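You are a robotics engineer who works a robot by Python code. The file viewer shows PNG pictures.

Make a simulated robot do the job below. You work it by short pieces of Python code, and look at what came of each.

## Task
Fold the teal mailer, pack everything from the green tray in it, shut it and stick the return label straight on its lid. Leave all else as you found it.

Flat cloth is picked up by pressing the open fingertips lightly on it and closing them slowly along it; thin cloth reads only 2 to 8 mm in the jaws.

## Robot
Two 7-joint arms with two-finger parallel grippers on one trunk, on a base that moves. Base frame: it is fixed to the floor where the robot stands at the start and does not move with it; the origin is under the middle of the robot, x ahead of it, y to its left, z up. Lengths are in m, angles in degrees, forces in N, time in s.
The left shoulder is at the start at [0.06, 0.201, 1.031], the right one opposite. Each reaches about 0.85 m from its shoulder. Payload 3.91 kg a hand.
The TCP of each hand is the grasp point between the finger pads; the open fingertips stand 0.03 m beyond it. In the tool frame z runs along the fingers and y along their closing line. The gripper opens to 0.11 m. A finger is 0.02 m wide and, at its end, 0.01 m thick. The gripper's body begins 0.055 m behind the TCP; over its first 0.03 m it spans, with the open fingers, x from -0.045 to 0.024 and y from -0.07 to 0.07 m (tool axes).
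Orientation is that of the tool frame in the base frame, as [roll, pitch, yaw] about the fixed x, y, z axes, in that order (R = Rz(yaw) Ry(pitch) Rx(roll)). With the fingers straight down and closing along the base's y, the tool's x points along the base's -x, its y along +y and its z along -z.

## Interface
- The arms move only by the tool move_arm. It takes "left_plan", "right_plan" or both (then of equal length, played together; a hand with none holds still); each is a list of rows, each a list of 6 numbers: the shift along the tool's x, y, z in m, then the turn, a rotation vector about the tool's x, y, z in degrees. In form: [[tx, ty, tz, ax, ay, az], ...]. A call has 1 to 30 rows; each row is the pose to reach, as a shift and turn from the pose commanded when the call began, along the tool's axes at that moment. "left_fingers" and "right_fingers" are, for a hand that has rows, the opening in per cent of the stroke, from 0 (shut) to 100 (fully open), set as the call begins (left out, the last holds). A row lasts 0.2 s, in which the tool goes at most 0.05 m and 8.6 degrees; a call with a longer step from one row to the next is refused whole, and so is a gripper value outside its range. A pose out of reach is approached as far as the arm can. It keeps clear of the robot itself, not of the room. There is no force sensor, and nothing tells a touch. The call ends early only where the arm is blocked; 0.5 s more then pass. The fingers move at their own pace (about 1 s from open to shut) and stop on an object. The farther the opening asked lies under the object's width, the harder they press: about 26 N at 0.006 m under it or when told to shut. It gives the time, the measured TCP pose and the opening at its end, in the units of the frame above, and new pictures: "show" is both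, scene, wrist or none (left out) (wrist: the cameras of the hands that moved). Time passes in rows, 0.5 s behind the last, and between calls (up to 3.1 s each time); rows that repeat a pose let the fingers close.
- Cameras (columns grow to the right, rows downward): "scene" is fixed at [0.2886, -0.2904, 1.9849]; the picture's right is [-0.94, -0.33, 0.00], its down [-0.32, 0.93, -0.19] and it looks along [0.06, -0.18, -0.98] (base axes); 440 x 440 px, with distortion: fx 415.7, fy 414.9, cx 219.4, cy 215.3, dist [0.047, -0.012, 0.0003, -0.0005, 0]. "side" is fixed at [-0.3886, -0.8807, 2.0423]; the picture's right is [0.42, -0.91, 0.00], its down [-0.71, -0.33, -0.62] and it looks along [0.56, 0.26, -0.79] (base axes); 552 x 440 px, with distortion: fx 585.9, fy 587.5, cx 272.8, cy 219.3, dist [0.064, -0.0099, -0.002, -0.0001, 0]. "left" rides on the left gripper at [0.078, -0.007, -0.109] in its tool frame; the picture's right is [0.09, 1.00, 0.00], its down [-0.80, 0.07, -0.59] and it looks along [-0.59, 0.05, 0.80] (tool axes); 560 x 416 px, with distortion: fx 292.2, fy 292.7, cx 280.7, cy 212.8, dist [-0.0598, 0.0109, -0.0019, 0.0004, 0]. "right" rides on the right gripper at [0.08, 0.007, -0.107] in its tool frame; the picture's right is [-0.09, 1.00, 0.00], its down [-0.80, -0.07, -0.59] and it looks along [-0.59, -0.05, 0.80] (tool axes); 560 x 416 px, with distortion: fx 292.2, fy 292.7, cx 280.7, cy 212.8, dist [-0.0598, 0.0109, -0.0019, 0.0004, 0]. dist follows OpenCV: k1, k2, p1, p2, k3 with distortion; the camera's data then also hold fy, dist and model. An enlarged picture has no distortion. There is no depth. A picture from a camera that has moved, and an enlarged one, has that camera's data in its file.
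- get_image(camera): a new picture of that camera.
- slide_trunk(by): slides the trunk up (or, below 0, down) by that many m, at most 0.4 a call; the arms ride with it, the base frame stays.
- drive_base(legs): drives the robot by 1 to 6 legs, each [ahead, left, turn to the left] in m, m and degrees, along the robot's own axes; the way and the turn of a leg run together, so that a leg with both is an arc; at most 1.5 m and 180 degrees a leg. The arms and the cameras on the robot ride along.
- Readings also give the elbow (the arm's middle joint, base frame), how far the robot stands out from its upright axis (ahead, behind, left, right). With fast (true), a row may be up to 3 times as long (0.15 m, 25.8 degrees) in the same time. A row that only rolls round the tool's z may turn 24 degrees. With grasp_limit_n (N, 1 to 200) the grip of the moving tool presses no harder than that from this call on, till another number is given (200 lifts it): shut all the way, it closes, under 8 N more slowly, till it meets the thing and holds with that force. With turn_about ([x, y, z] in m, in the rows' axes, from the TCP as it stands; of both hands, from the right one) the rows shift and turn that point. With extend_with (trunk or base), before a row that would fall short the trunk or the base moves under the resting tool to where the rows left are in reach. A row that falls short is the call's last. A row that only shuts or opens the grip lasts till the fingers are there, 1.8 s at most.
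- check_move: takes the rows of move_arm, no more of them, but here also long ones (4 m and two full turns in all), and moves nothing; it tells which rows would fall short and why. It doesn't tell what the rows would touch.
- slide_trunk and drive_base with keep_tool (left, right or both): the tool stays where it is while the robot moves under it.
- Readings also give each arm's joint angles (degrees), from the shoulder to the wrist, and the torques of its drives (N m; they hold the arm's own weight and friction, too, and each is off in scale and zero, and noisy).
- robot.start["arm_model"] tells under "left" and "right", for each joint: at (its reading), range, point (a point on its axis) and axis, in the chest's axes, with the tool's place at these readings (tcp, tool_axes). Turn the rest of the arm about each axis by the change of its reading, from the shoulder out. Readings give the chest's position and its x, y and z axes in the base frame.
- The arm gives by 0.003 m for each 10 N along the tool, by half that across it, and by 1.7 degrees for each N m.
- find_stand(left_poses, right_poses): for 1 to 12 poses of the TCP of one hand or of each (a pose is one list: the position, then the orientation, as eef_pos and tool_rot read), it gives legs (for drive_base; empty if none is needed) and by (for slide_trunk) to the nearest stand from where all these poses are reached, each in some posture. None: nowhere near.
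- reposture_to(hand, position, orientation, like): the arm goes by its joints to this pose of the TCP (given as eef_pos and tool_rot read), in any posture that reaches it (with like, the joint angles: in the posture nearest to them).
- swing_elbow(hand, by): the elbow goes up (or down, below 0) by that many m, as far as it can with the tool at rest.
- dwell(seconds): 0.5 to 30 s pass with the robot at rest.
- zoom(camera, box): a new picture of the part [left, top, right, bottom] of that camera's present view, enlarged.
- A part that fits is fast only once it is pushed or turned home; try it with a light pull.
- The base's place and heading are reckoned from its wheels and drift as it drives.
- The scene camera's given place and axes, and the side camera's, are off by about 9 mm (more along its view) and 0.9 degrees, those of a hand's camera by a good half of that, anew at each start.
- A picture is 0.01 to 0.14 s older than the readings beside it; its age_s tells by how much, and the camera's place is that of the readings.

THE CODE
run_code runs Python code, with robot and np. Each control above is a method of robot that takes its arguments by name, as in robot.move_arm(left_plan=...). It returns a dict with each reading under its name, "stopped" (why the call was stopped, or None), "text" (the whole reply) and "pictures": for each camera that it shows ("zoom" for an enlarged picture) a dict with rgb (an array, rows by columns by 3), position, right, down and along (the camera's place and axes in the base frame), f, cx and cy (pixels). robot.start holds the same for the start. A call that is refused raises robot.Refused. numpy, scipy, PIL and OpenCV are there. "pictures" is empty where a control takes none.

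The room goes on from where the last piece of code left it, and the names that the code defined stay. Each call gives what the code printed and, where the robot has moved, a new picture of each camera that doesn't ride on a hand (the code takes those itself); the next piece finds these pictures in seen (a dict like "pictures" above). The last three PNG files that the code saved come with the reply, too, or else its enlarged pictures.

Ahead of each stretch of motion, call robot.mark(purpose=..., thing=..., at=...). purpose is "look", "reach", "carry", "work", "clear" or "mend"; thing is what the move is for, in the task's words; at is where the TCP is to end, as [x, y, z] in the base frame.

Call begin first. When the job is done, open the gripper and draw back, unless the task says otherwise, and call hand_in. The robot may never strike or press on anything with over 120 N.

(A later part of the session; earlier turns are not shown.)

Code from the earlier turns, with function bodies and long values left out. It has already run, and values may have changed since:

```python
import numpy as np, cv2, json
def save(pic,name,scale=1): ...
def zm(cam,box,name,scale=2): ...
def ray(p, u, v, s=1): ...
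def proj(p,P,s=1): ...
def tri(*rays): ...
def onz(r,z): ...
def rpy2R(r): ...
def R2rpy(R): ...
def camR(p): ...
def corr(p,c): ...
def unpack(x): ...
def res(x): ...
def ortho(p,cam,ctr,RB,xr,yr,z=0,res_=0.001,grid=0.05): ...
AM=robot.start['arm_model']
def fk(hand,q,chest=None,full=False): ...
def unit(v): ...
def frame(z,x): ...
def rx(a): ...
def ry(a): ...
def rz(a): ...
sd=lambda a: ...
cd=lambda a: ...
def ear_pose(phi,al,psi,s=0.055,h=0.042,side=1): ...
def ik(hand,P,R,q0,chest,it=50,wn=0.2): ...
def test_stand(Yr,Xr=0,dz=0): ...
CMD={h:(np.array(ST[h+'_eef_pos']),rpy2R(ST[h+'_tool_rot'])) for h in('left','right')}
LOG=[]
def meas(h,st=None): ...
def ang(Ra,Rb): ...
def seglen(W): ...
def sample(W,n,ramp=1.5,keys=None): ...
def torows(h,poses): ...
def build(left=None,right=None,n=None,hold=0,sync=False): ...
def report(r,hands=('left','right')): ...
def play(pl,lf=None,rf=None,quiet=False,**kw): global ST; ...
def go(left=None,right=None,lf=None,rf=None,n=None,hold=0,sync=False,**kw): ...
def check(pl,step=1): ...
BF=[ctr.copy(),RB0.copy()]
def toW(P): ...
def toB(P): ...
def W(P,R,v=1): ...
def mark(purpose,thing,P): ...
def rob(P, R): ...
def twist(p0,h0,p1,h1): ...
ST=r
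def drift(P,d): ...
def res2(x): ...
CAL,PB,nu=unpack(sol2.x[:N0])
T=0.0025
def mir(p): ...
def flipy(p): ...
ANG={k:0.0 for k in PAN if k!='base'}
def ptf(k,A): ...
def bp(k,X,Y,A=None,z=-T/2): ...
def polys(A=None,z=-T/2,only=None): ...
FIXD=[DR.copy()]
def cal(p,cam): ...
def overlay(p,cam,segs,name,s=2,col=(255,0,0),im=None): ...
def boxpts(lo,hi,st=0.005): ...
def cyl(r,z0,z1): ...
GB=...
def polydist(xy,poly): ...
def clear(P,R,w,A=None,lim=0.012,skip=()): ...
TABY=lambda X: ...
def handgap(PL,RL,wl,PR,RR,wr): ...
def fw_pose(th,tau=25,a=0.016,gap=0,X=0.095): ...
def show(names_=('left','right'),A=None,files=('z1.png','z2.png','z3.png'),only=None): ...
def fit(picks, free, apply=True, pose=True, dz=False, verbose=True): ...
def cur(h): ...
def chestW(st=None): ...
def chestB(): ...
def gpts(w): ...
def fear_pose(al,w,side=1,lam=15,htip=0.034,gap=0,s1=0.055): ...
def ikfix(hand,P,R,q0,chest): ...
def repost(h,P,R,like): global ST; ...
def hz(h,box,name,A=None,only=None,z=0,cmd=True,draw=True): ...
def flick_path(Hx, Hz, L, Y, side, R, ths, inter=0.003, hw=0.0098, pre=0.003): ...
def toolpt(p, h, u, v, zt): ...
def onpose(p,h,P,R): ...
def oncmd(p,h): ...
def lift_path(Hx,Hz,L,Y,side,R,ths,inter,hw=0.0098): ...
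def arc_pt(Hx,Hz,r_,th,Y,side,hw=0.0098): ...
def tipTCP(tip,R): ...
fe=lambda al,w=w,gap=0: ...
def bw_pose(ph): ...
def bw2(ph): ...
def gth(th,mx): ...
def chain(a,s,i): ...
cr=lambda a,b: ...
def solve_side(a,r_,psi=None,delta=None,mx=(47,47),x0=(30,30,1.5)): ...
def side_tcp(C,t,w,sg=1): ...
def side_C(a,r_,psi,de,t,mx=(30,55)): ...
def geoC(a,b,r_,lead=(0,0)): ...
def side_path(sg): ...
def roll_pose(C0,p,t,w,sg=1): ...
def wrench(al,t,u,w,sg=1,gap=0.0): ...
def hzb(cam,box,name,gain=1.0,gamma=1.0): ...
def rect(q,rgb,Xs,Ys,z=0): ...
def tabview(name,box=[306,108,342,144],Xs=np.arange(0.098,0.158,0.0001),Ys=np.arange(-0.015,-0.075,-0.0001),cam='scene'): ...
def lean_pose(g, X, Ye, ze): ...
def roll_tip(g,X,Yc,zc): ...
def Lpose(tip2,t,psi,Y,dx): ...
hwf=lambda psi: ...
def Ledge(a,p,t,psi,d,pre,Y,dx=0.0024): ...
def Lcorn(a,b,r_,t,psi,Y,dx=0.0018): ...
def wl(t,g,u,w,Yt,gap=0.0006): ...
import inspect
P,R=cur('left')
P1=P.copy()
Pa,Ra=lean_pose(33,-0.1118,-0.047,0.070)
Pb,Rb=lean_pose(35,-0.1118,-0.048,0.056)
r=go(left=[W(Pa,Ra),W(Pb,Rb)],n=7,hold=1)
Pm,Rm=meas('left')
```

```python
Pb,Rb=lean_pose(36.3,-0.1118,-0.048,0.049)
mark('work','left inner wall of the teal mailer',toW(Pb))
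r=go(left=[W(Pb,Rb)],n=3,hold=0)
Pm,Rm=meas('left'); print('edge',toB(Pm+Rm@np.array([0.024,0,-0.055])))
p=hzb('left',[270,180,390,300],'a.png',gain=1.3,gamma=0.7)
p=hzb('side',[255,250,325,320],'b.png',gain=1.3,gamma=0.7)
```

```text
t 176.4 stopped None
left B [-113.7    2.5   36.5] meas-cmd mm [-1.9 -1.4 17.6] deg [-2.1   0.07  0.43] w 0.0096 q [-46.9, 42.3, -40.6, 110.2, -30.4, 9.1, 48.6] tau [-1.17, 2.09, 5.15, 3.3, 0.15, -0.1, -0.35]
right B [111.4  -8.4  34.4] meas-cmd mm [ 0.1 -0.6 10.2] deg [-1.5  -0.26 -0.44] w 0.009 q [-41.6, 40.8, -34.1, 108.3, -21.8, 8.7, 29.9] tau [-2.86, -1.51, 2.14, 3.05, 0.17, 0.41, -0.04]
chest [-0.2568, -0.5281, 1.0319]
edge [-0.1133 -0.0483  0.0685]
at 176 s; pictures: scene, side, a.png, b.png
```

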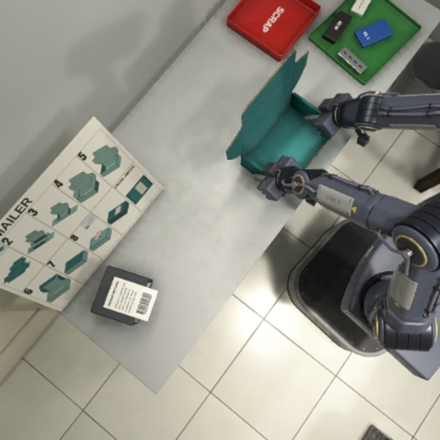

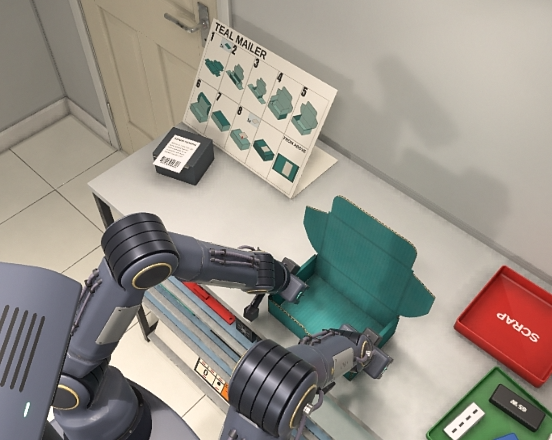

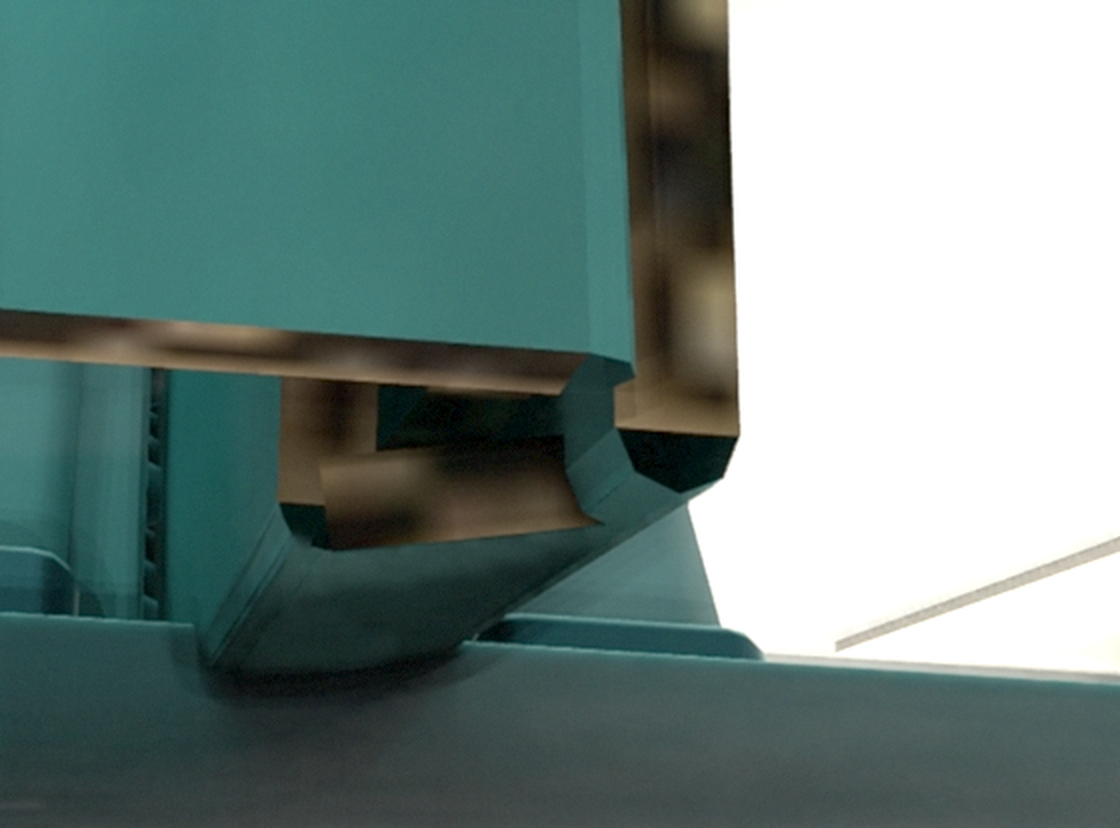

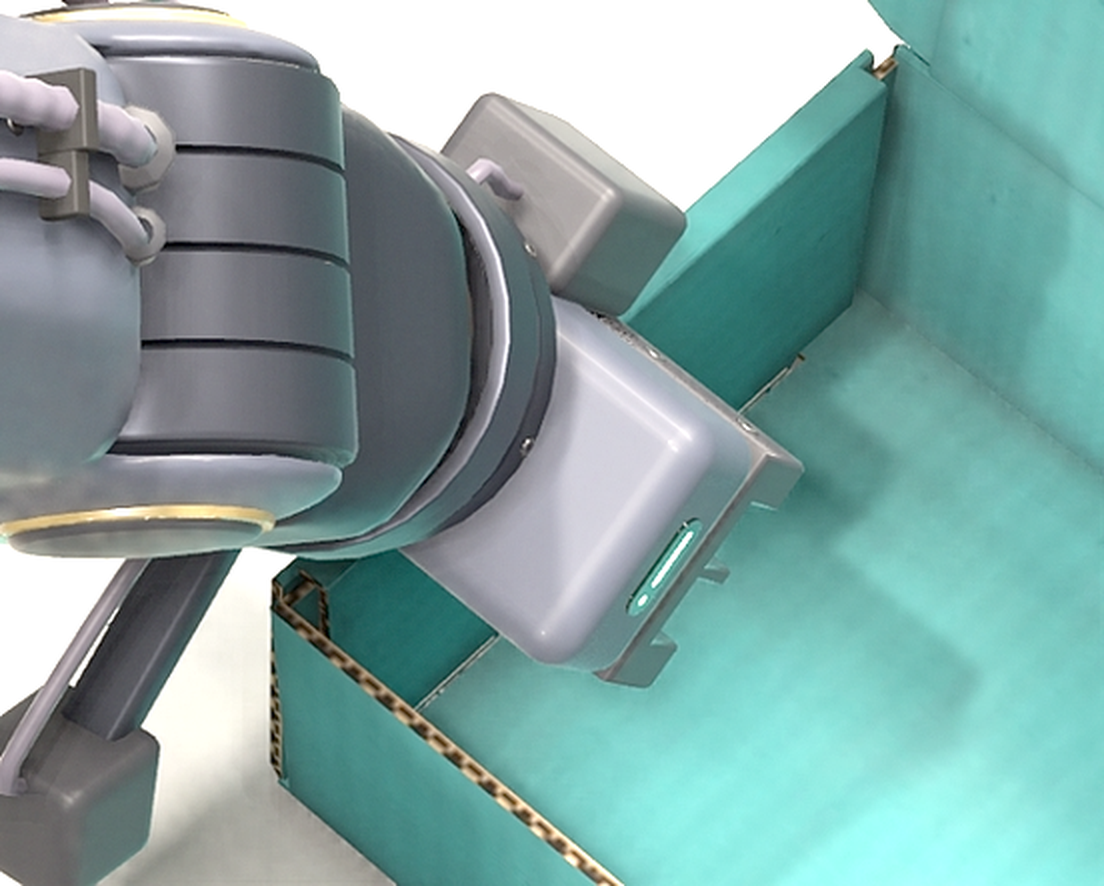

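```python
Pm,Rm=meas('right'); print('edge R',toB(Pm+Rm@np.array([0.024,0,-0.055])))
p=hzb('right',[170,160,330,320],'a.png',gain=1.3,gamma=0.7)
p=hzb('side',[275,272,315,312],'b.png',gain=1.2,gamma=0.8)
p=hzb('scene',[225,125,305,205],'c.png',gain=1.3,gamma=0.7)
```

```text
edge R [ 0.1115 -0.0588  0.067 ]
at 176 s; pictures: a.png, b.png, c.png
```

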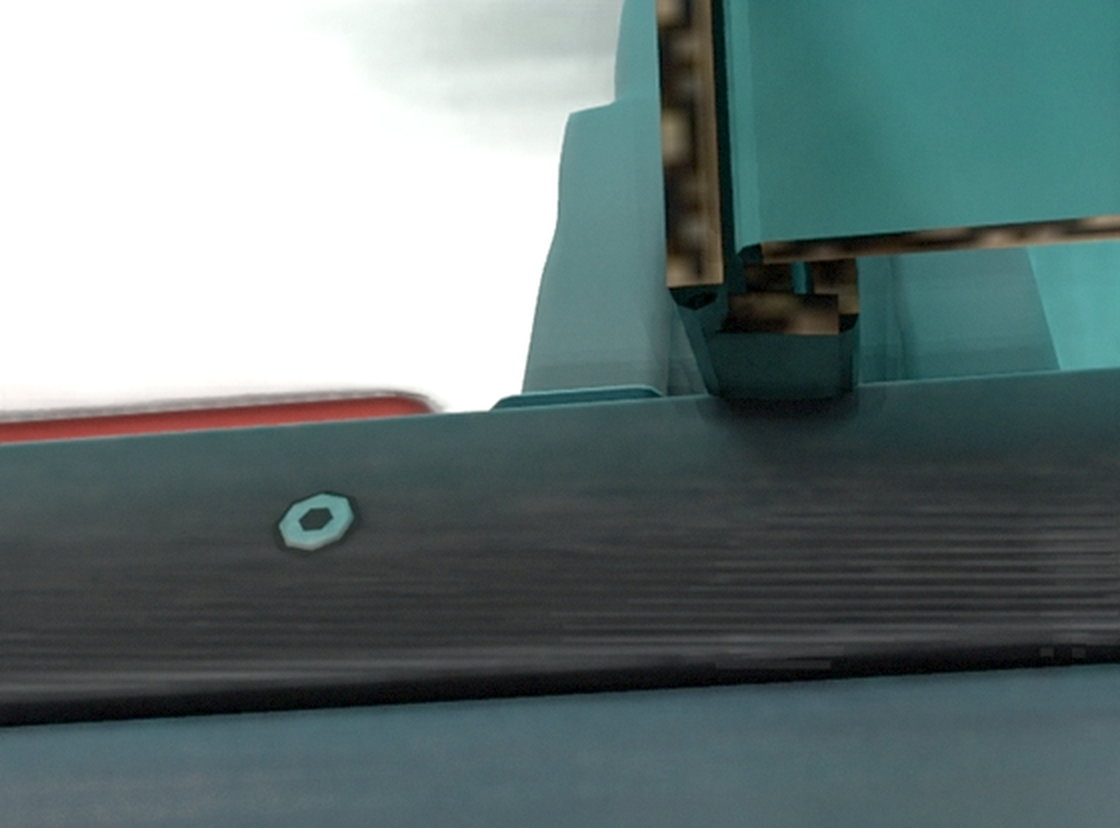

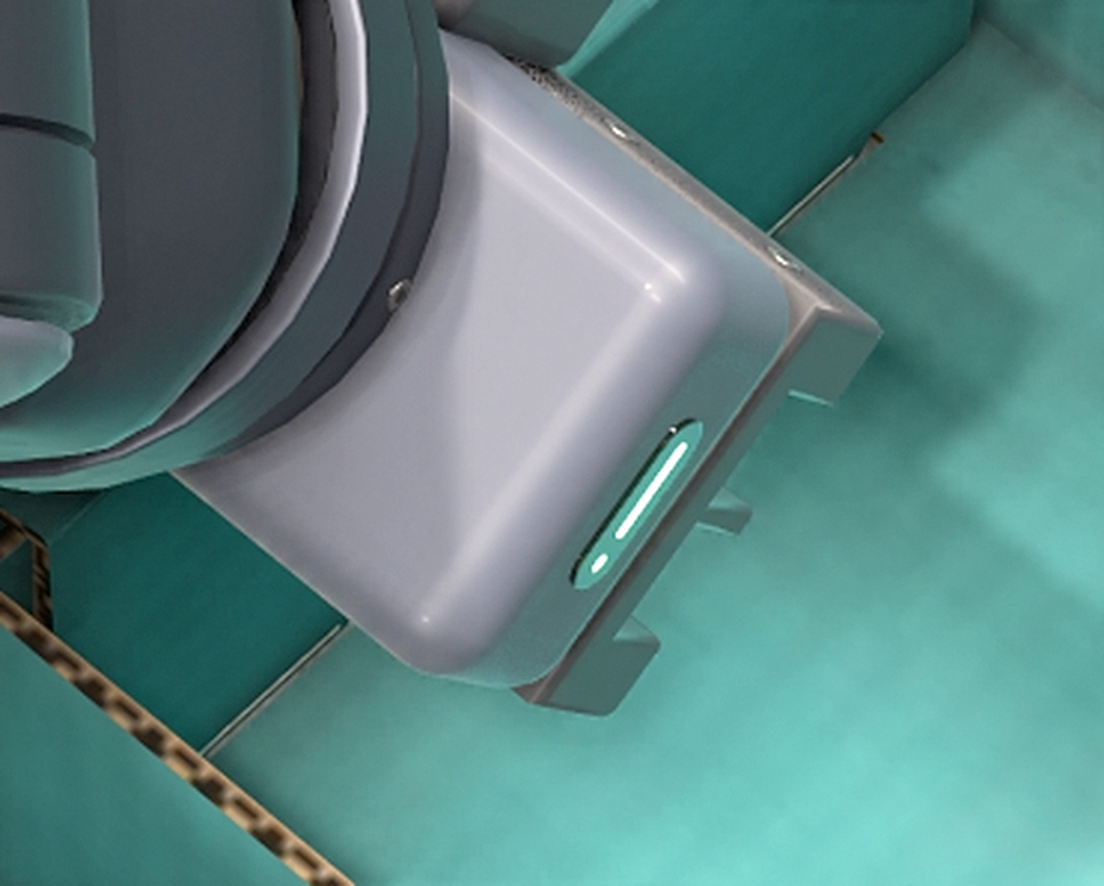

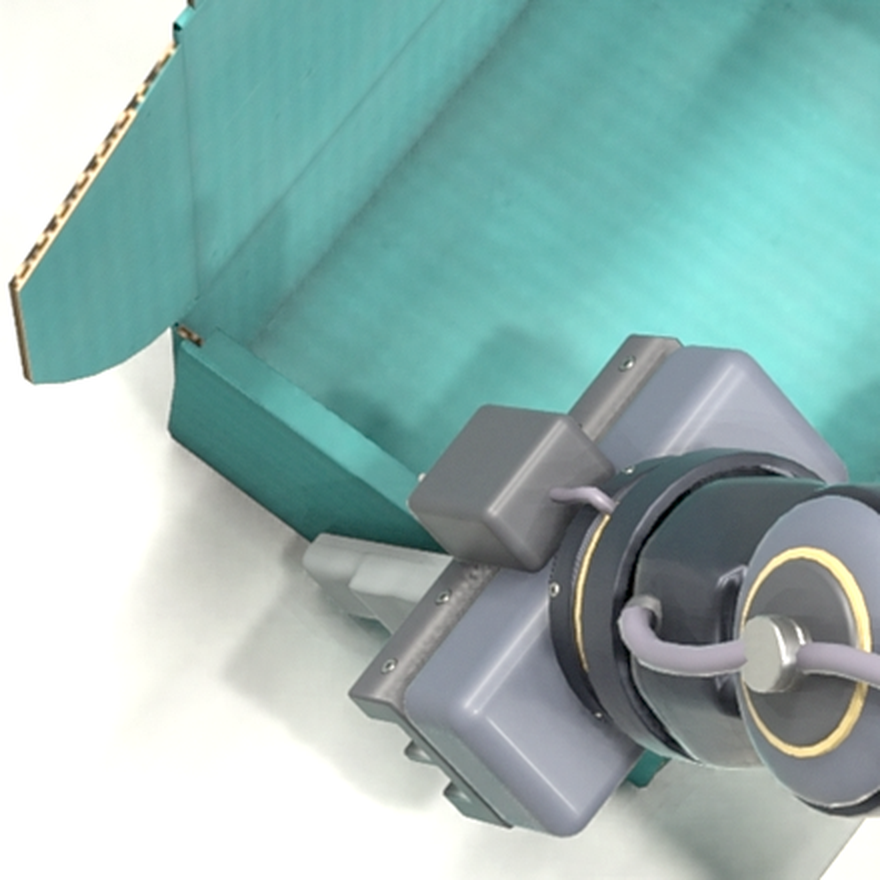

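```python
Pb,Rb=lean_pose(33,-0.1118,-0.048,0.072)
mark('clear','left inner wall of the teal mailer',toW(Pb))
pl=build(left=[W(Pb,Rb)],n=4); pl['left']=[CMD['left']]*1+pl['left']
r=play(pl,lf=100*0.024/0.11)
Pm,Rm=meas('left'); print('edge',toB(Pm+Rm@np.array([0.024,0,-0.055])))
p=hzb('left',[230,110,410,290],'a.png',gain=1.3,gamma=0.7)
p=hzb('side',[255,250,325,320],'b.png',gain=1.3,gamma=0.7)
```

```text
t 178.8 stopped None
left B [-112.7    0.8   37.9] meas-cmd mm [-0.9 -1.3 -1. ] deg [0.2  0.25 0.14] w 0.0237 q [-46.1, 40.9, -39.2, 109.8, -29.9, 11.3, 47.1] tau [-3.21, -10.99, -0.51, -4.87, -0.21, -0.55, -0.25]
right B [110.9  -8.4  34.4] meas-cmd mm [-0.4 -0.7 10.2] deg [-1.6  -0.19 -0.18] w 0.009 q [-41.7, 40.4, -34.0, 108.7, -22.0, 8.6, 29.7] tau [-1.1, -2.17, 1.96, 1.57, 0.15, 0.61, 0.03]
chest [-0.2565, -0.5304, 1.0307]
edge [-0.1125 -0.0494  0.0708]
at 179 s; pictures: scene, side, a.png, b.png
```

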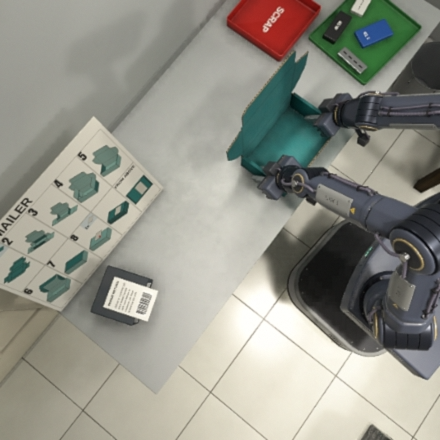

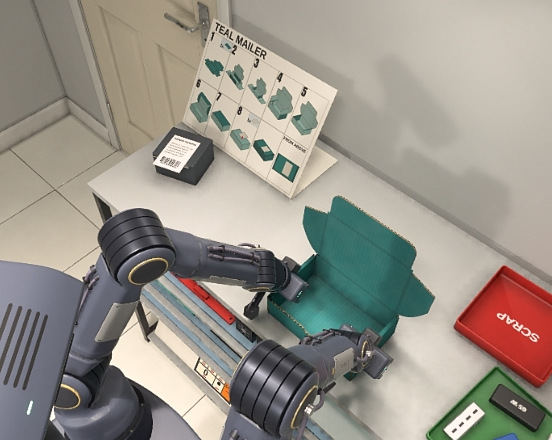

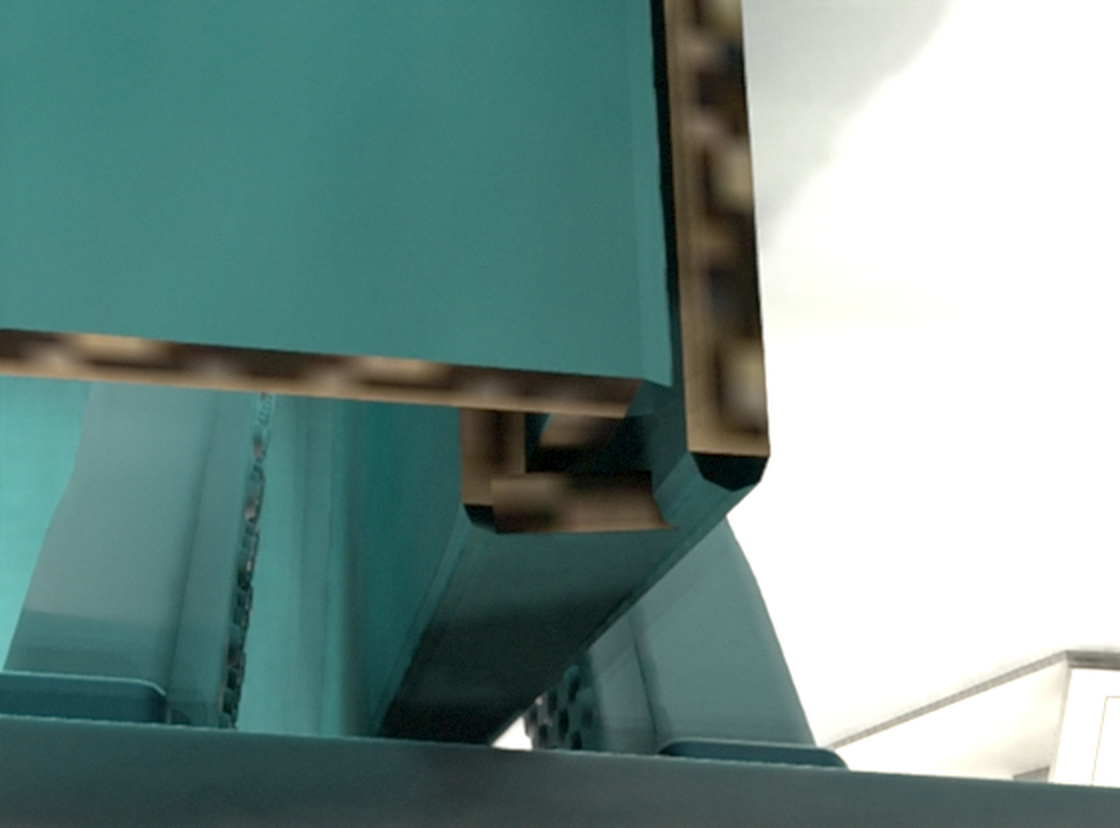

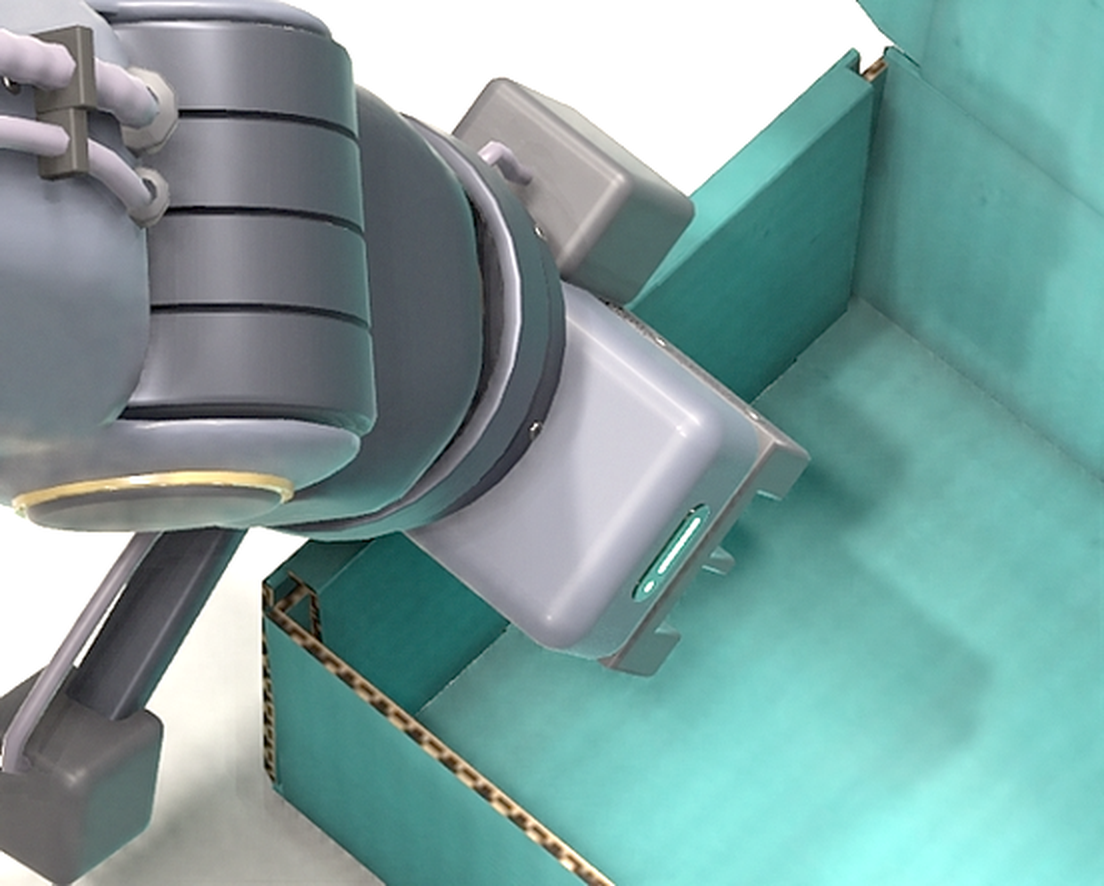

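```python
ANG.update(sL=84,iL=96,sR=84,iR=96)
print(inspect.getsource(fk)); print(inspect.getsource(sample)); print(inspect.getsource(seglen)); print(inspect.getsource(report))
for h in ('left','right'):
    print(h,{k:np.round(np.array(v),3).tolist() for k,v in AM[h].items()})
print(chestB())
print({k:(v.min(0),v.max(0)) for k,v in GB.items()})
print(CAL, FIXD)
p=hzb('scene',[295,0,425,130],'a.png')
p=hzb('side',[420,340,552,440],'b.png')
p=hz('side',[250,180,450,390],'c.png')
```

```text
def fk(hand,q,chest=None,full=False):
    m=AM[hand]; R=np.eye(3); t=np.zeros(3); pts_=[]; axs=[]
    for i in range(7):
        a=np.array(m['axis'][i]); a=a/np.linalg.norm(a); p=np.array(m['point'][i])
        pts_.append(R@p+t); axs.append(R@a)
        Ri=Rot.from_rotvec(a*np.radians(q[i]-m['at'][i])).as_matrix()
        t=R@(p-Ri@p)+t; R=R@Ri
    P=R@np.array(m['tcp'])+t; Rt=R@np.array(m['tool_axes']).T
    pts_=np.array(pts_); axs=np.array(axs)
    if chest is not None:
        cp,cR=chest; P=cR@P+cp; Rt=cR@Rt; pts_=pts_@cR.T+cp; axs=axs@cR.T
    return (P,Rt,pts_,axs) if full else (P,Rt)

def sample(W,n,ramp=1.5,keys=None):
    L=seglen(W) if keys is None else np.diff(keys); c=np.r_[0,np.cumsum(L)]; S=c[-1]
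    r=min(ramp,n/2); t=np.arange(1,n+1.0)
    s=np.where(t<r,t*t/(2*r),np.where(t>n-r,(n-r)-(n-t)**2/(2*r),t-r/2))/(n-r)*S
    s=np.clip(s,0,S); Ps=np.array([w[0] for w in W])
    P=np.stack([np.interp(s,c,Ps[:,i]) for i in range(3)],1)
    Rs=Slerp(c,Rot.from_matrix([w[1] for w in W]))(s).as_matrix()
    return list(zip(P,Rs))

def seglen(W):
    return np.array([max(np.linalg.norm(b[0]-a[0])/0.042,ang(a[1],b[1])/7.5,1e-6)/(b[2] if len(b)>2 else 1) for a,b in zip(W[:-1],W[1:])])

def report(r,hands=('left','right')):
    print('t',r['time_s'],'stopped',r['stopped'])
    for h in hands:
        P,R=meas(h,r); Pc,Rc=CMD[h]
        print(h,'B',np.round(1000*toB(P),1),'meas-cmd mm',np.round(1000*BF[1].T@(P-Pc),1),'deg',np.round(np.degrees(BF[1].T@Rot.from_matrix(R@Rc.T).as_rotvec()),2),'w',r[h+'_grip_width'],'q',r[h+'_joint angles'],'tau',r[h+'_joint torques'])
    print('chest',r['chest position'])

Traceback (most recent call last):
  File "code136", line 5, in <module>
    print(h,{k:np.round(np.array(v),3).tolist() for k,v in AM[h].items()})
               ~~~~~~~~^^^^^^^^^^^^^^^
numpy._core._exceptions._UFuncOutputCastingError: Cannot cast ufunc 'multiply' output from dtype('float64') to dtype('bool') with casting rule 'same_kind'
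at 179 s; pictures: none, as the robot has not moved
```

```python
for h in ('left','right'):
    print(h,AM[h])
print(chestB())
print({k:(v.min(0),v.max(0)) for k,v in GB.items()})
print(CAL, FIXD)
p=hzb('scene',[295,0,425,130],'a.png')
p=hzb('side',[420,340,552,440],'b.png')
p=hz('side',[250,180,450,390],'c.png')
```

```text
left {'at': [-47.57, 41.76, -6.29, 63.81, -10.5, 88.35, 43.94], 'range': [[-129.0, 129.0], [-84.0, 118.0], [-147.0, 147.0], [2.0, 152.0], [-164.0, 164.0], [-115.0, 115.0], [-172.0, 172.0]], 'point': [[0.0593, 0.1471, -0.1511], [0.0592, 0.2025, 0.0001], [0.1047, 0.1817, 0.0883], [0.2108, 0.1332, 0.2941], [0.2827, 0.0639, 0.2913], [0.4354, -0.0832, 0.2855], [0.4355, -0.0833, 0.2155]], 'axis': [[-0.0008, 0.3439, 0.939], [0.7383, 0.6336, -0.2314], [-0.4487, 0.205, -0.8699], [0.6786, 0.7115, -0.1823], [-0.7199, 0.6936, 0.0274], [0.6939, 0.7201, -0.0001], [-0.001, 0.0011, 1.0]], 'slides': [False, False, False, False, False, False, False], 'tcp': [0.4356, -0.0835, 0.0805], 'tool_axes': [[-1.0, -0.0001, -0.001], [-0.0001, 1.0, -0.0011], [0.001, -0.0011, -1.0]]}
right {'at': [49.76, -27.52, -16.38, 91.56, -15.72, 96.04, -69.87], 'range': [[-129.0, 129.0], [-84.0, 118.0], [-147.0, 147.0], [2.0, 152.0], [-164.0, 164.0], [-115.0, 115.0], [-172.0, 172.0]], 'point': [[0.0593, -0.1453, -0.1508], [0.0592, -0.2003, 0.0005], [0.0288, -0.1975, 0.0972], [-0.042, -0.1908, 0.3228], [-0.0078, -0.284, 0.3335], [0.0648, -0.4821, 0.3561], [0.0648, -0.4821, 0.2861]], 'axis': [[0.0008, 0.3419, -0.9397], [0.7632, 0.607, 0.2215], [-0.2993, 0.0283, 0.9538], [0.8937, 0.3584, 0.2698], [0.3422, -0.9336, 0.1065], [0.9389, 0.3442, 0.0004], [0.0008, -0.001, -1.0]], 'slides': [False, False, False, False, False, False, False], 'tcp': [0.0649, -0.4823, 0.1511], 'tool_axes': [[-1.0, 0.0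, -0.0008], [0.0, 1.0, -0.001], [0.0008, -0.001, -1.0]]}
(array([-0.0313, -0.5361,  0.1497]), array([[ 0.0768, -0.9971, -0.    ],
       [ 0.9971,  0.0768,  0.0004],
       [-0.0004,  0.    ,  1.    ]]))
{'body': (array([-0.048, -0.07 , -0.105]), array([ 0.028,  0.07 , -0.055])), 'wrist': (array([-0.062, -0.062, -0.255]), array([ 0.062,  0.062, -0.116])), 'cam': (array([ 0.04 , -0.025, -0.142]), array([ 0.108,  0.025, -0.098]))}
{'scene': array([ 0.0093,  0.0048, -0.0129,  0.0028, -0.0051, -0.0042]), 'side': array([ 0.0015,  0.0016,  0.0119,  0.0035,  0.003 , -0.0025]), 'left': array([-0.0015, -0.0007,  0.0111,  0.0062,  0.0022, -0.0034]), 'right': array([-0.0037,  0.0068, -0.0083,  0.0001, -0.0101,  0.006 ])} [array([0.0035, 0.0035, 0.0033])]
at 179 s; pictures: a.png, b.png, c.png
```

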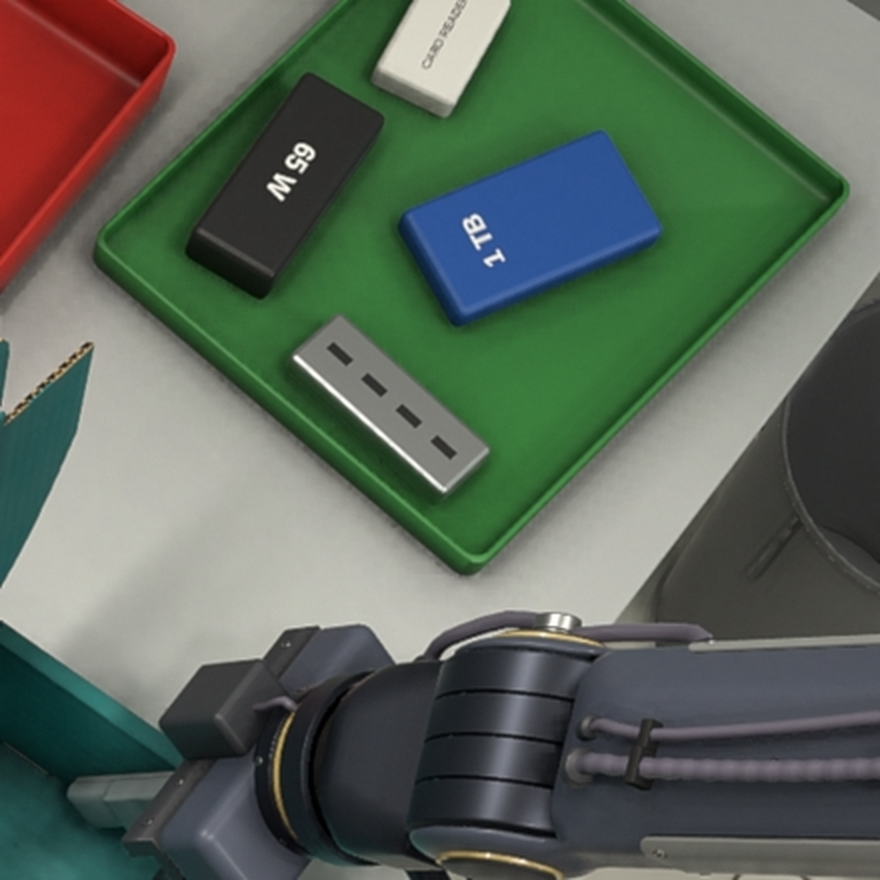

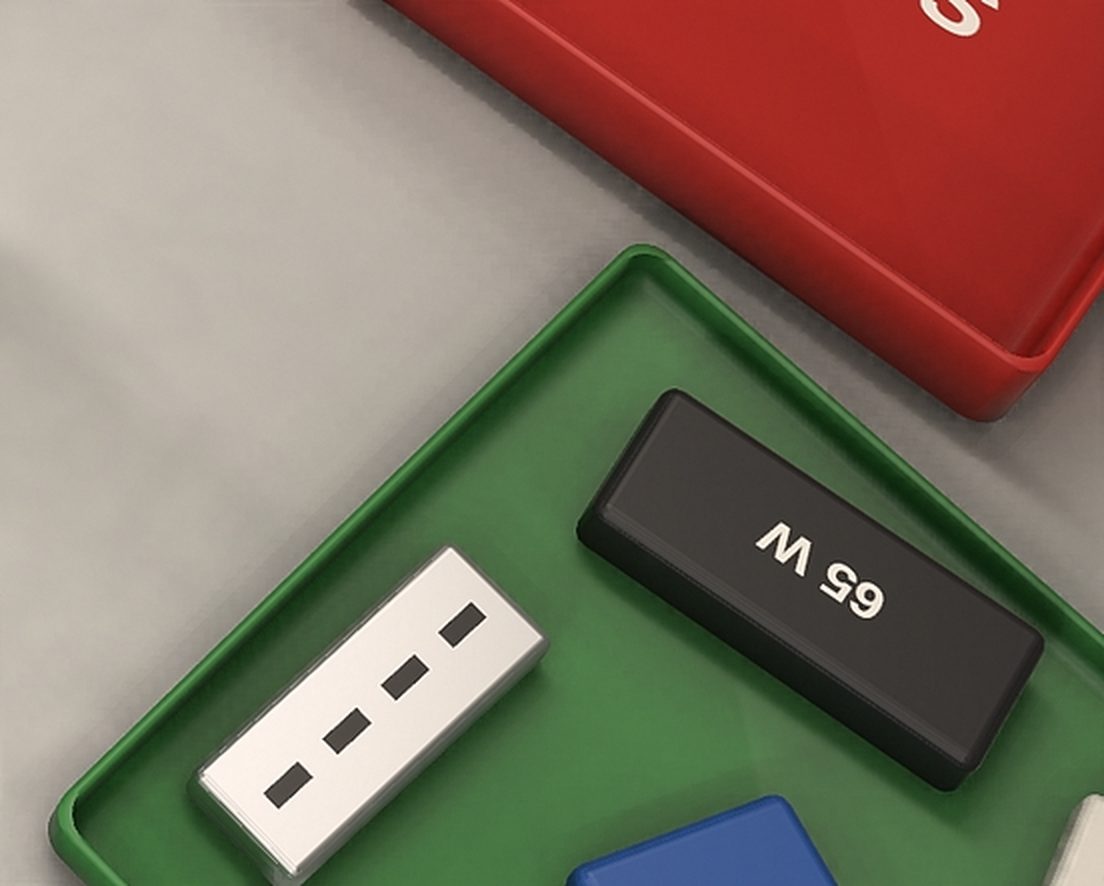

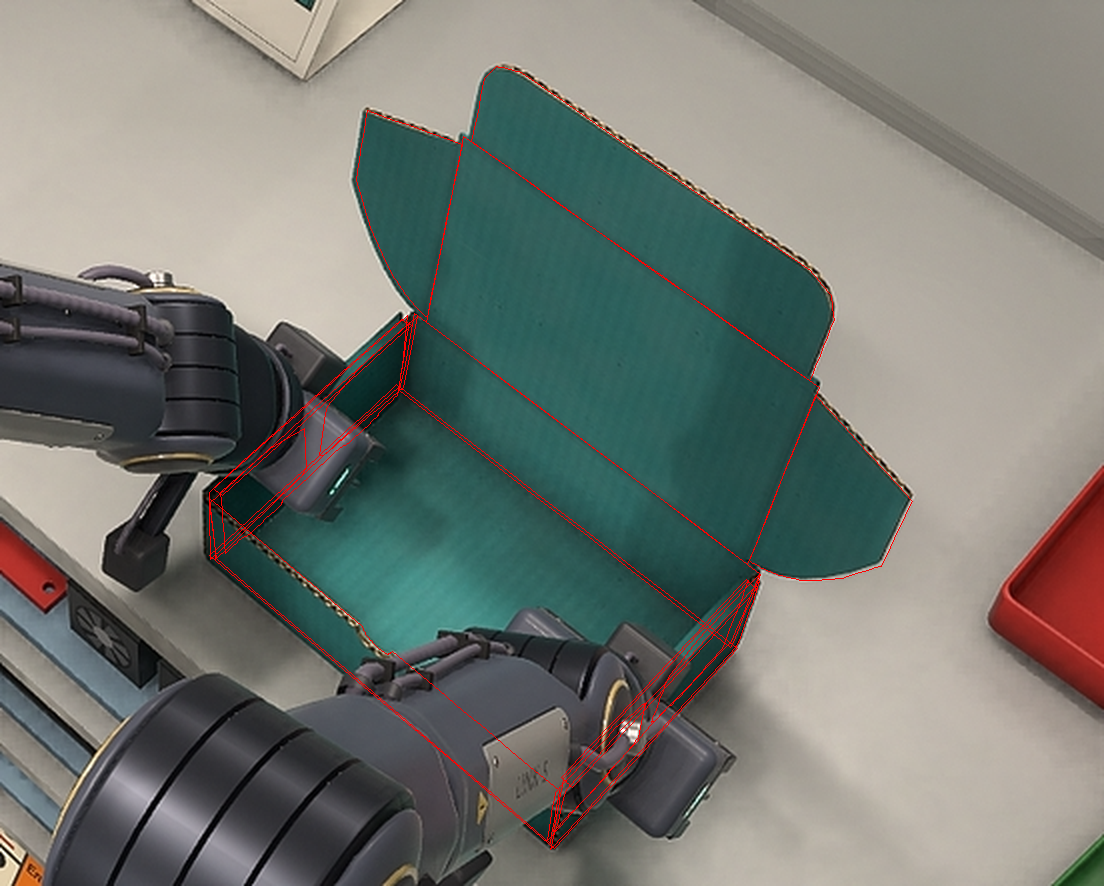

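```python
pS=robot.zoom(camera='scene',box=[295,0,425,130])['pictures']['zoom']; pD=robot.zoom(camera='side',box=[420,340,552,440])['pictures']['zoom']
qS,qD=cal(pS,'scene'),cal(pD,'side')
pairs={'hub':[((293,357),(447,543)),((338,315),(552,640)),((490,450),(293,878)),((445,492),(196,775))],
'chg':[((195,232),(672,387)),((308,72),(1046,640)),((385,115),(968,768)),((272,278),(594,510))],
'drv':[((401,215),(780,793)),((460,312),(568,868))]}
for k,v in pairs.items():
    for a,b in v:
        t=tri(ray(qS,*a,2),ray(qD,*b,2)); print(k,np.round(1000*toB(t[0] if isinstance(t,tuple) else t),1), t[1] if isinstance(t,tuple) else '')
p=hzb('scene',[335,0,385,50],'a.png')
p=hzb('side',[502,400,552,440],'b.png')
```

```text
hub [318.3  56.9  11.8] [0.00012518568433397064, 0.0001251856843340306]
hub [348.   53.9  10.2] [0.000518098100207708, 0.0005180981002078571]
hub [335.  -33.7  10.7] [5.5025983491937896e-05, 5.50259834915336e-05]
hub [306.3 -29.8  12. ] [7.552882434643069e-05, 7.552882434621706e-05]
chg [336.3 123.1  18.5] [0.00015406445673655557, 0.00015406445673649073]
chg [430.3 129.7  17.2] [5.050492107967818e-05, 5.0504921080275836e-05]
chg [432.1  90.6  18.4] [0.0007406547849015033, 0.0007406547849016812]
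chg [338.9  84.4  17.9] [0.00016196825368606016, 0.00016196825368637783]
drv [404.3  59.8   9.3] [0.00016912369901682077, 0.0001691236990171745]
drv [379.   11.9  11.7] [0.0012949188175431388, 0.0012949188175431238]
at 179 s; pictures: a.png, b.png
```

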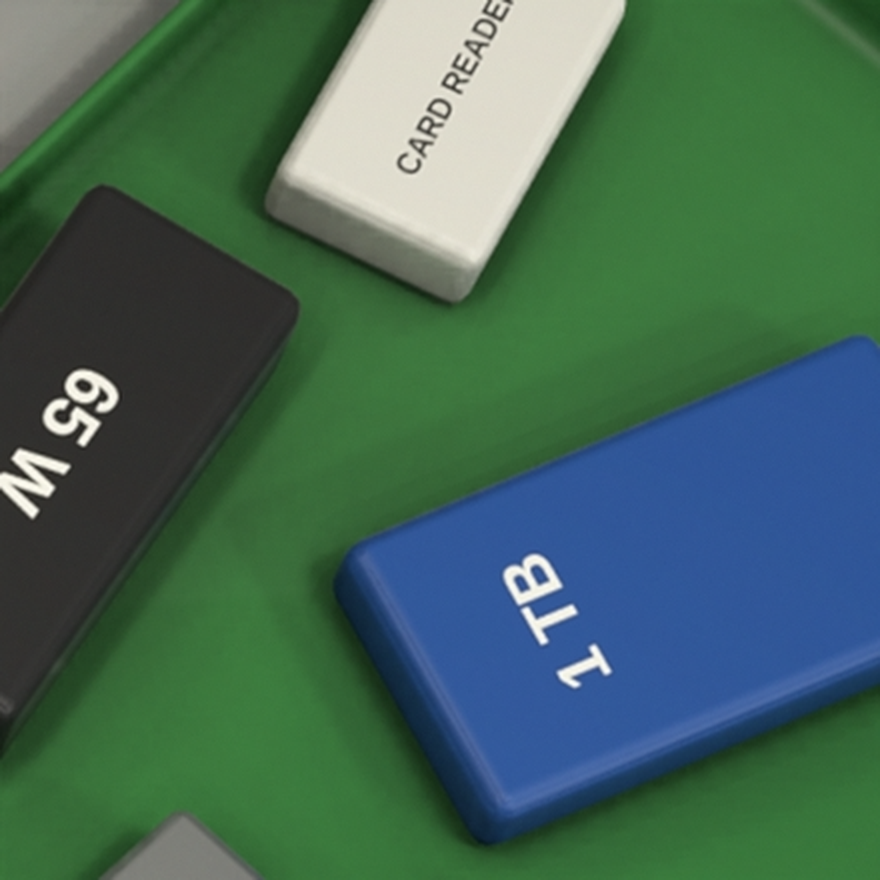

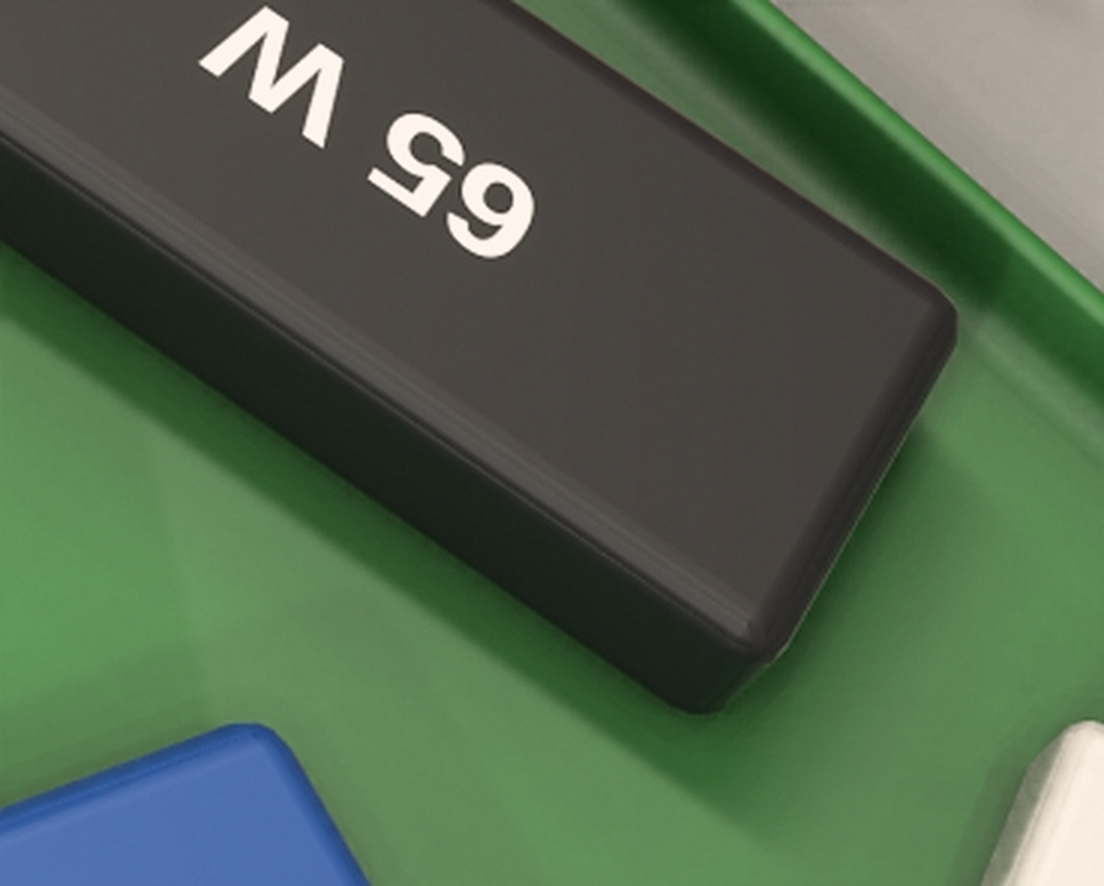

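```python
for k,a,b in [('chg bot',(262,298),(580,538)),('rim BL',(100,258),(640,250)),('rim FL',(470,560),(62,812)),('hub port',(340,353),(462,623)),('hub port4',(444,447),(288,785)),('W',(283,187),(785,548))]:
    t=tri(ray(qS,*a,2),ray(qD,*b,2)); print(k,np.round(1000*toB(t[0]),1),np.round(t[1],4))
zW=lambda z: BF[0][2]+z
def onB(q,u,v,z): return toB(onz(ray(q,u,v,2),zW(z)))
for k,pts_,z in [('drv',[(401,213),(604,128),(664,226),(460,315)],0.011),('rim',[(100,258),(470,562),(846,186)],0.016)]:
    print(k,[np.round(1000*onB(qS,u,v,z)[:2],1) for u,v in pts_])
pR=robot.zoom(camera='scene',box=[335,0,385,50])['pictures']['zoom']; qR=cal(pR,'scene')
print('rdr',[np.round(1000*onB(qR,u,v,0.013)[:2],1) for u,v in [(279,177),(478,272),(630,5),(372,0)]],[np.round(1000*onB(qR,u,v,0.001)[:2],1) for u,v in [(262,210),(460,305)]])
pD2=robot.zoom(camera='side',box=[502,400,552,440])['pictures']['zoom']
print(np.round(1000*toB(tri(ray(qR,279,177,2),ray(cal(pD2,'side'),1088,715,2))[0]),1))
ITEM={'hub':dict(c=(0.3269,0.0118),yaw=81.9,L=0.089,W=0.030,H=0.0115),
'chg':dict(c=(0.3844,0.107),yaw=3.9,L=0.095,W=0.040,H=0.019),
'drv':dict(c=(0.432,0.013),yaw=-28,L=0.09,W=0.056,H=0.011),
'rdr':dict(c=(0.478,0.101),yaw=8,L=0.055,W=0.036,H=0.013)}
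def itempoly(it,z0=0.0):
    R=rz(it['yaw']); c=np.r_[it['c'],0]; out=[]
    cs=[c+R@np.array([a*it['L']/2,b*it['W']/2,0]) for a,b in[(-1,-1),(1,-1),(1,1),(-1,1),(-1,-1)]]
    for z in(z0,it['H']): out.append([toW(p+[0,0,z]) for p in cs])
    return out
segs=sum([itempoly(v) for v in ITEM.values()],[])
overlay(pS,'scene',segs,'a.png'); overlay(pD,'side',segs,'b.png');
```

```text
chg bot [340.1  85.2   1.4] [0.0001 0.0001]
rim BL [311.3 153.1   6.4] [0.0028 0.0028]
rim FL [289.1 -56.    8.4] [0.0005 0.0005]
hub port [331.1  42.   13.4] [0.0001 0.0001]
hub port4 [322.6 -17.7  12.8] [0. 0.]
W [375.6 105.5  20.5] [0.0001 0.0001]
drv [array([403.7,  60. ]), array([491.9,  14.2]), array([468.4, -32.7]), array([379.2,  12.3])]
rim [array([302.8, 148.3]), array([283.7, -56.5]), array([528.6, -83.9])]
rdr [array([453. , 107.7]), array([458.8,  71.3]), array([516.3,  79.9]), array([490.3, 114.6])] [array([455.7, 108.7]), array([461.5,  72. ])]
[455.7 108.7  10.3]
at 179 s; pictures: a.png, b.png
```

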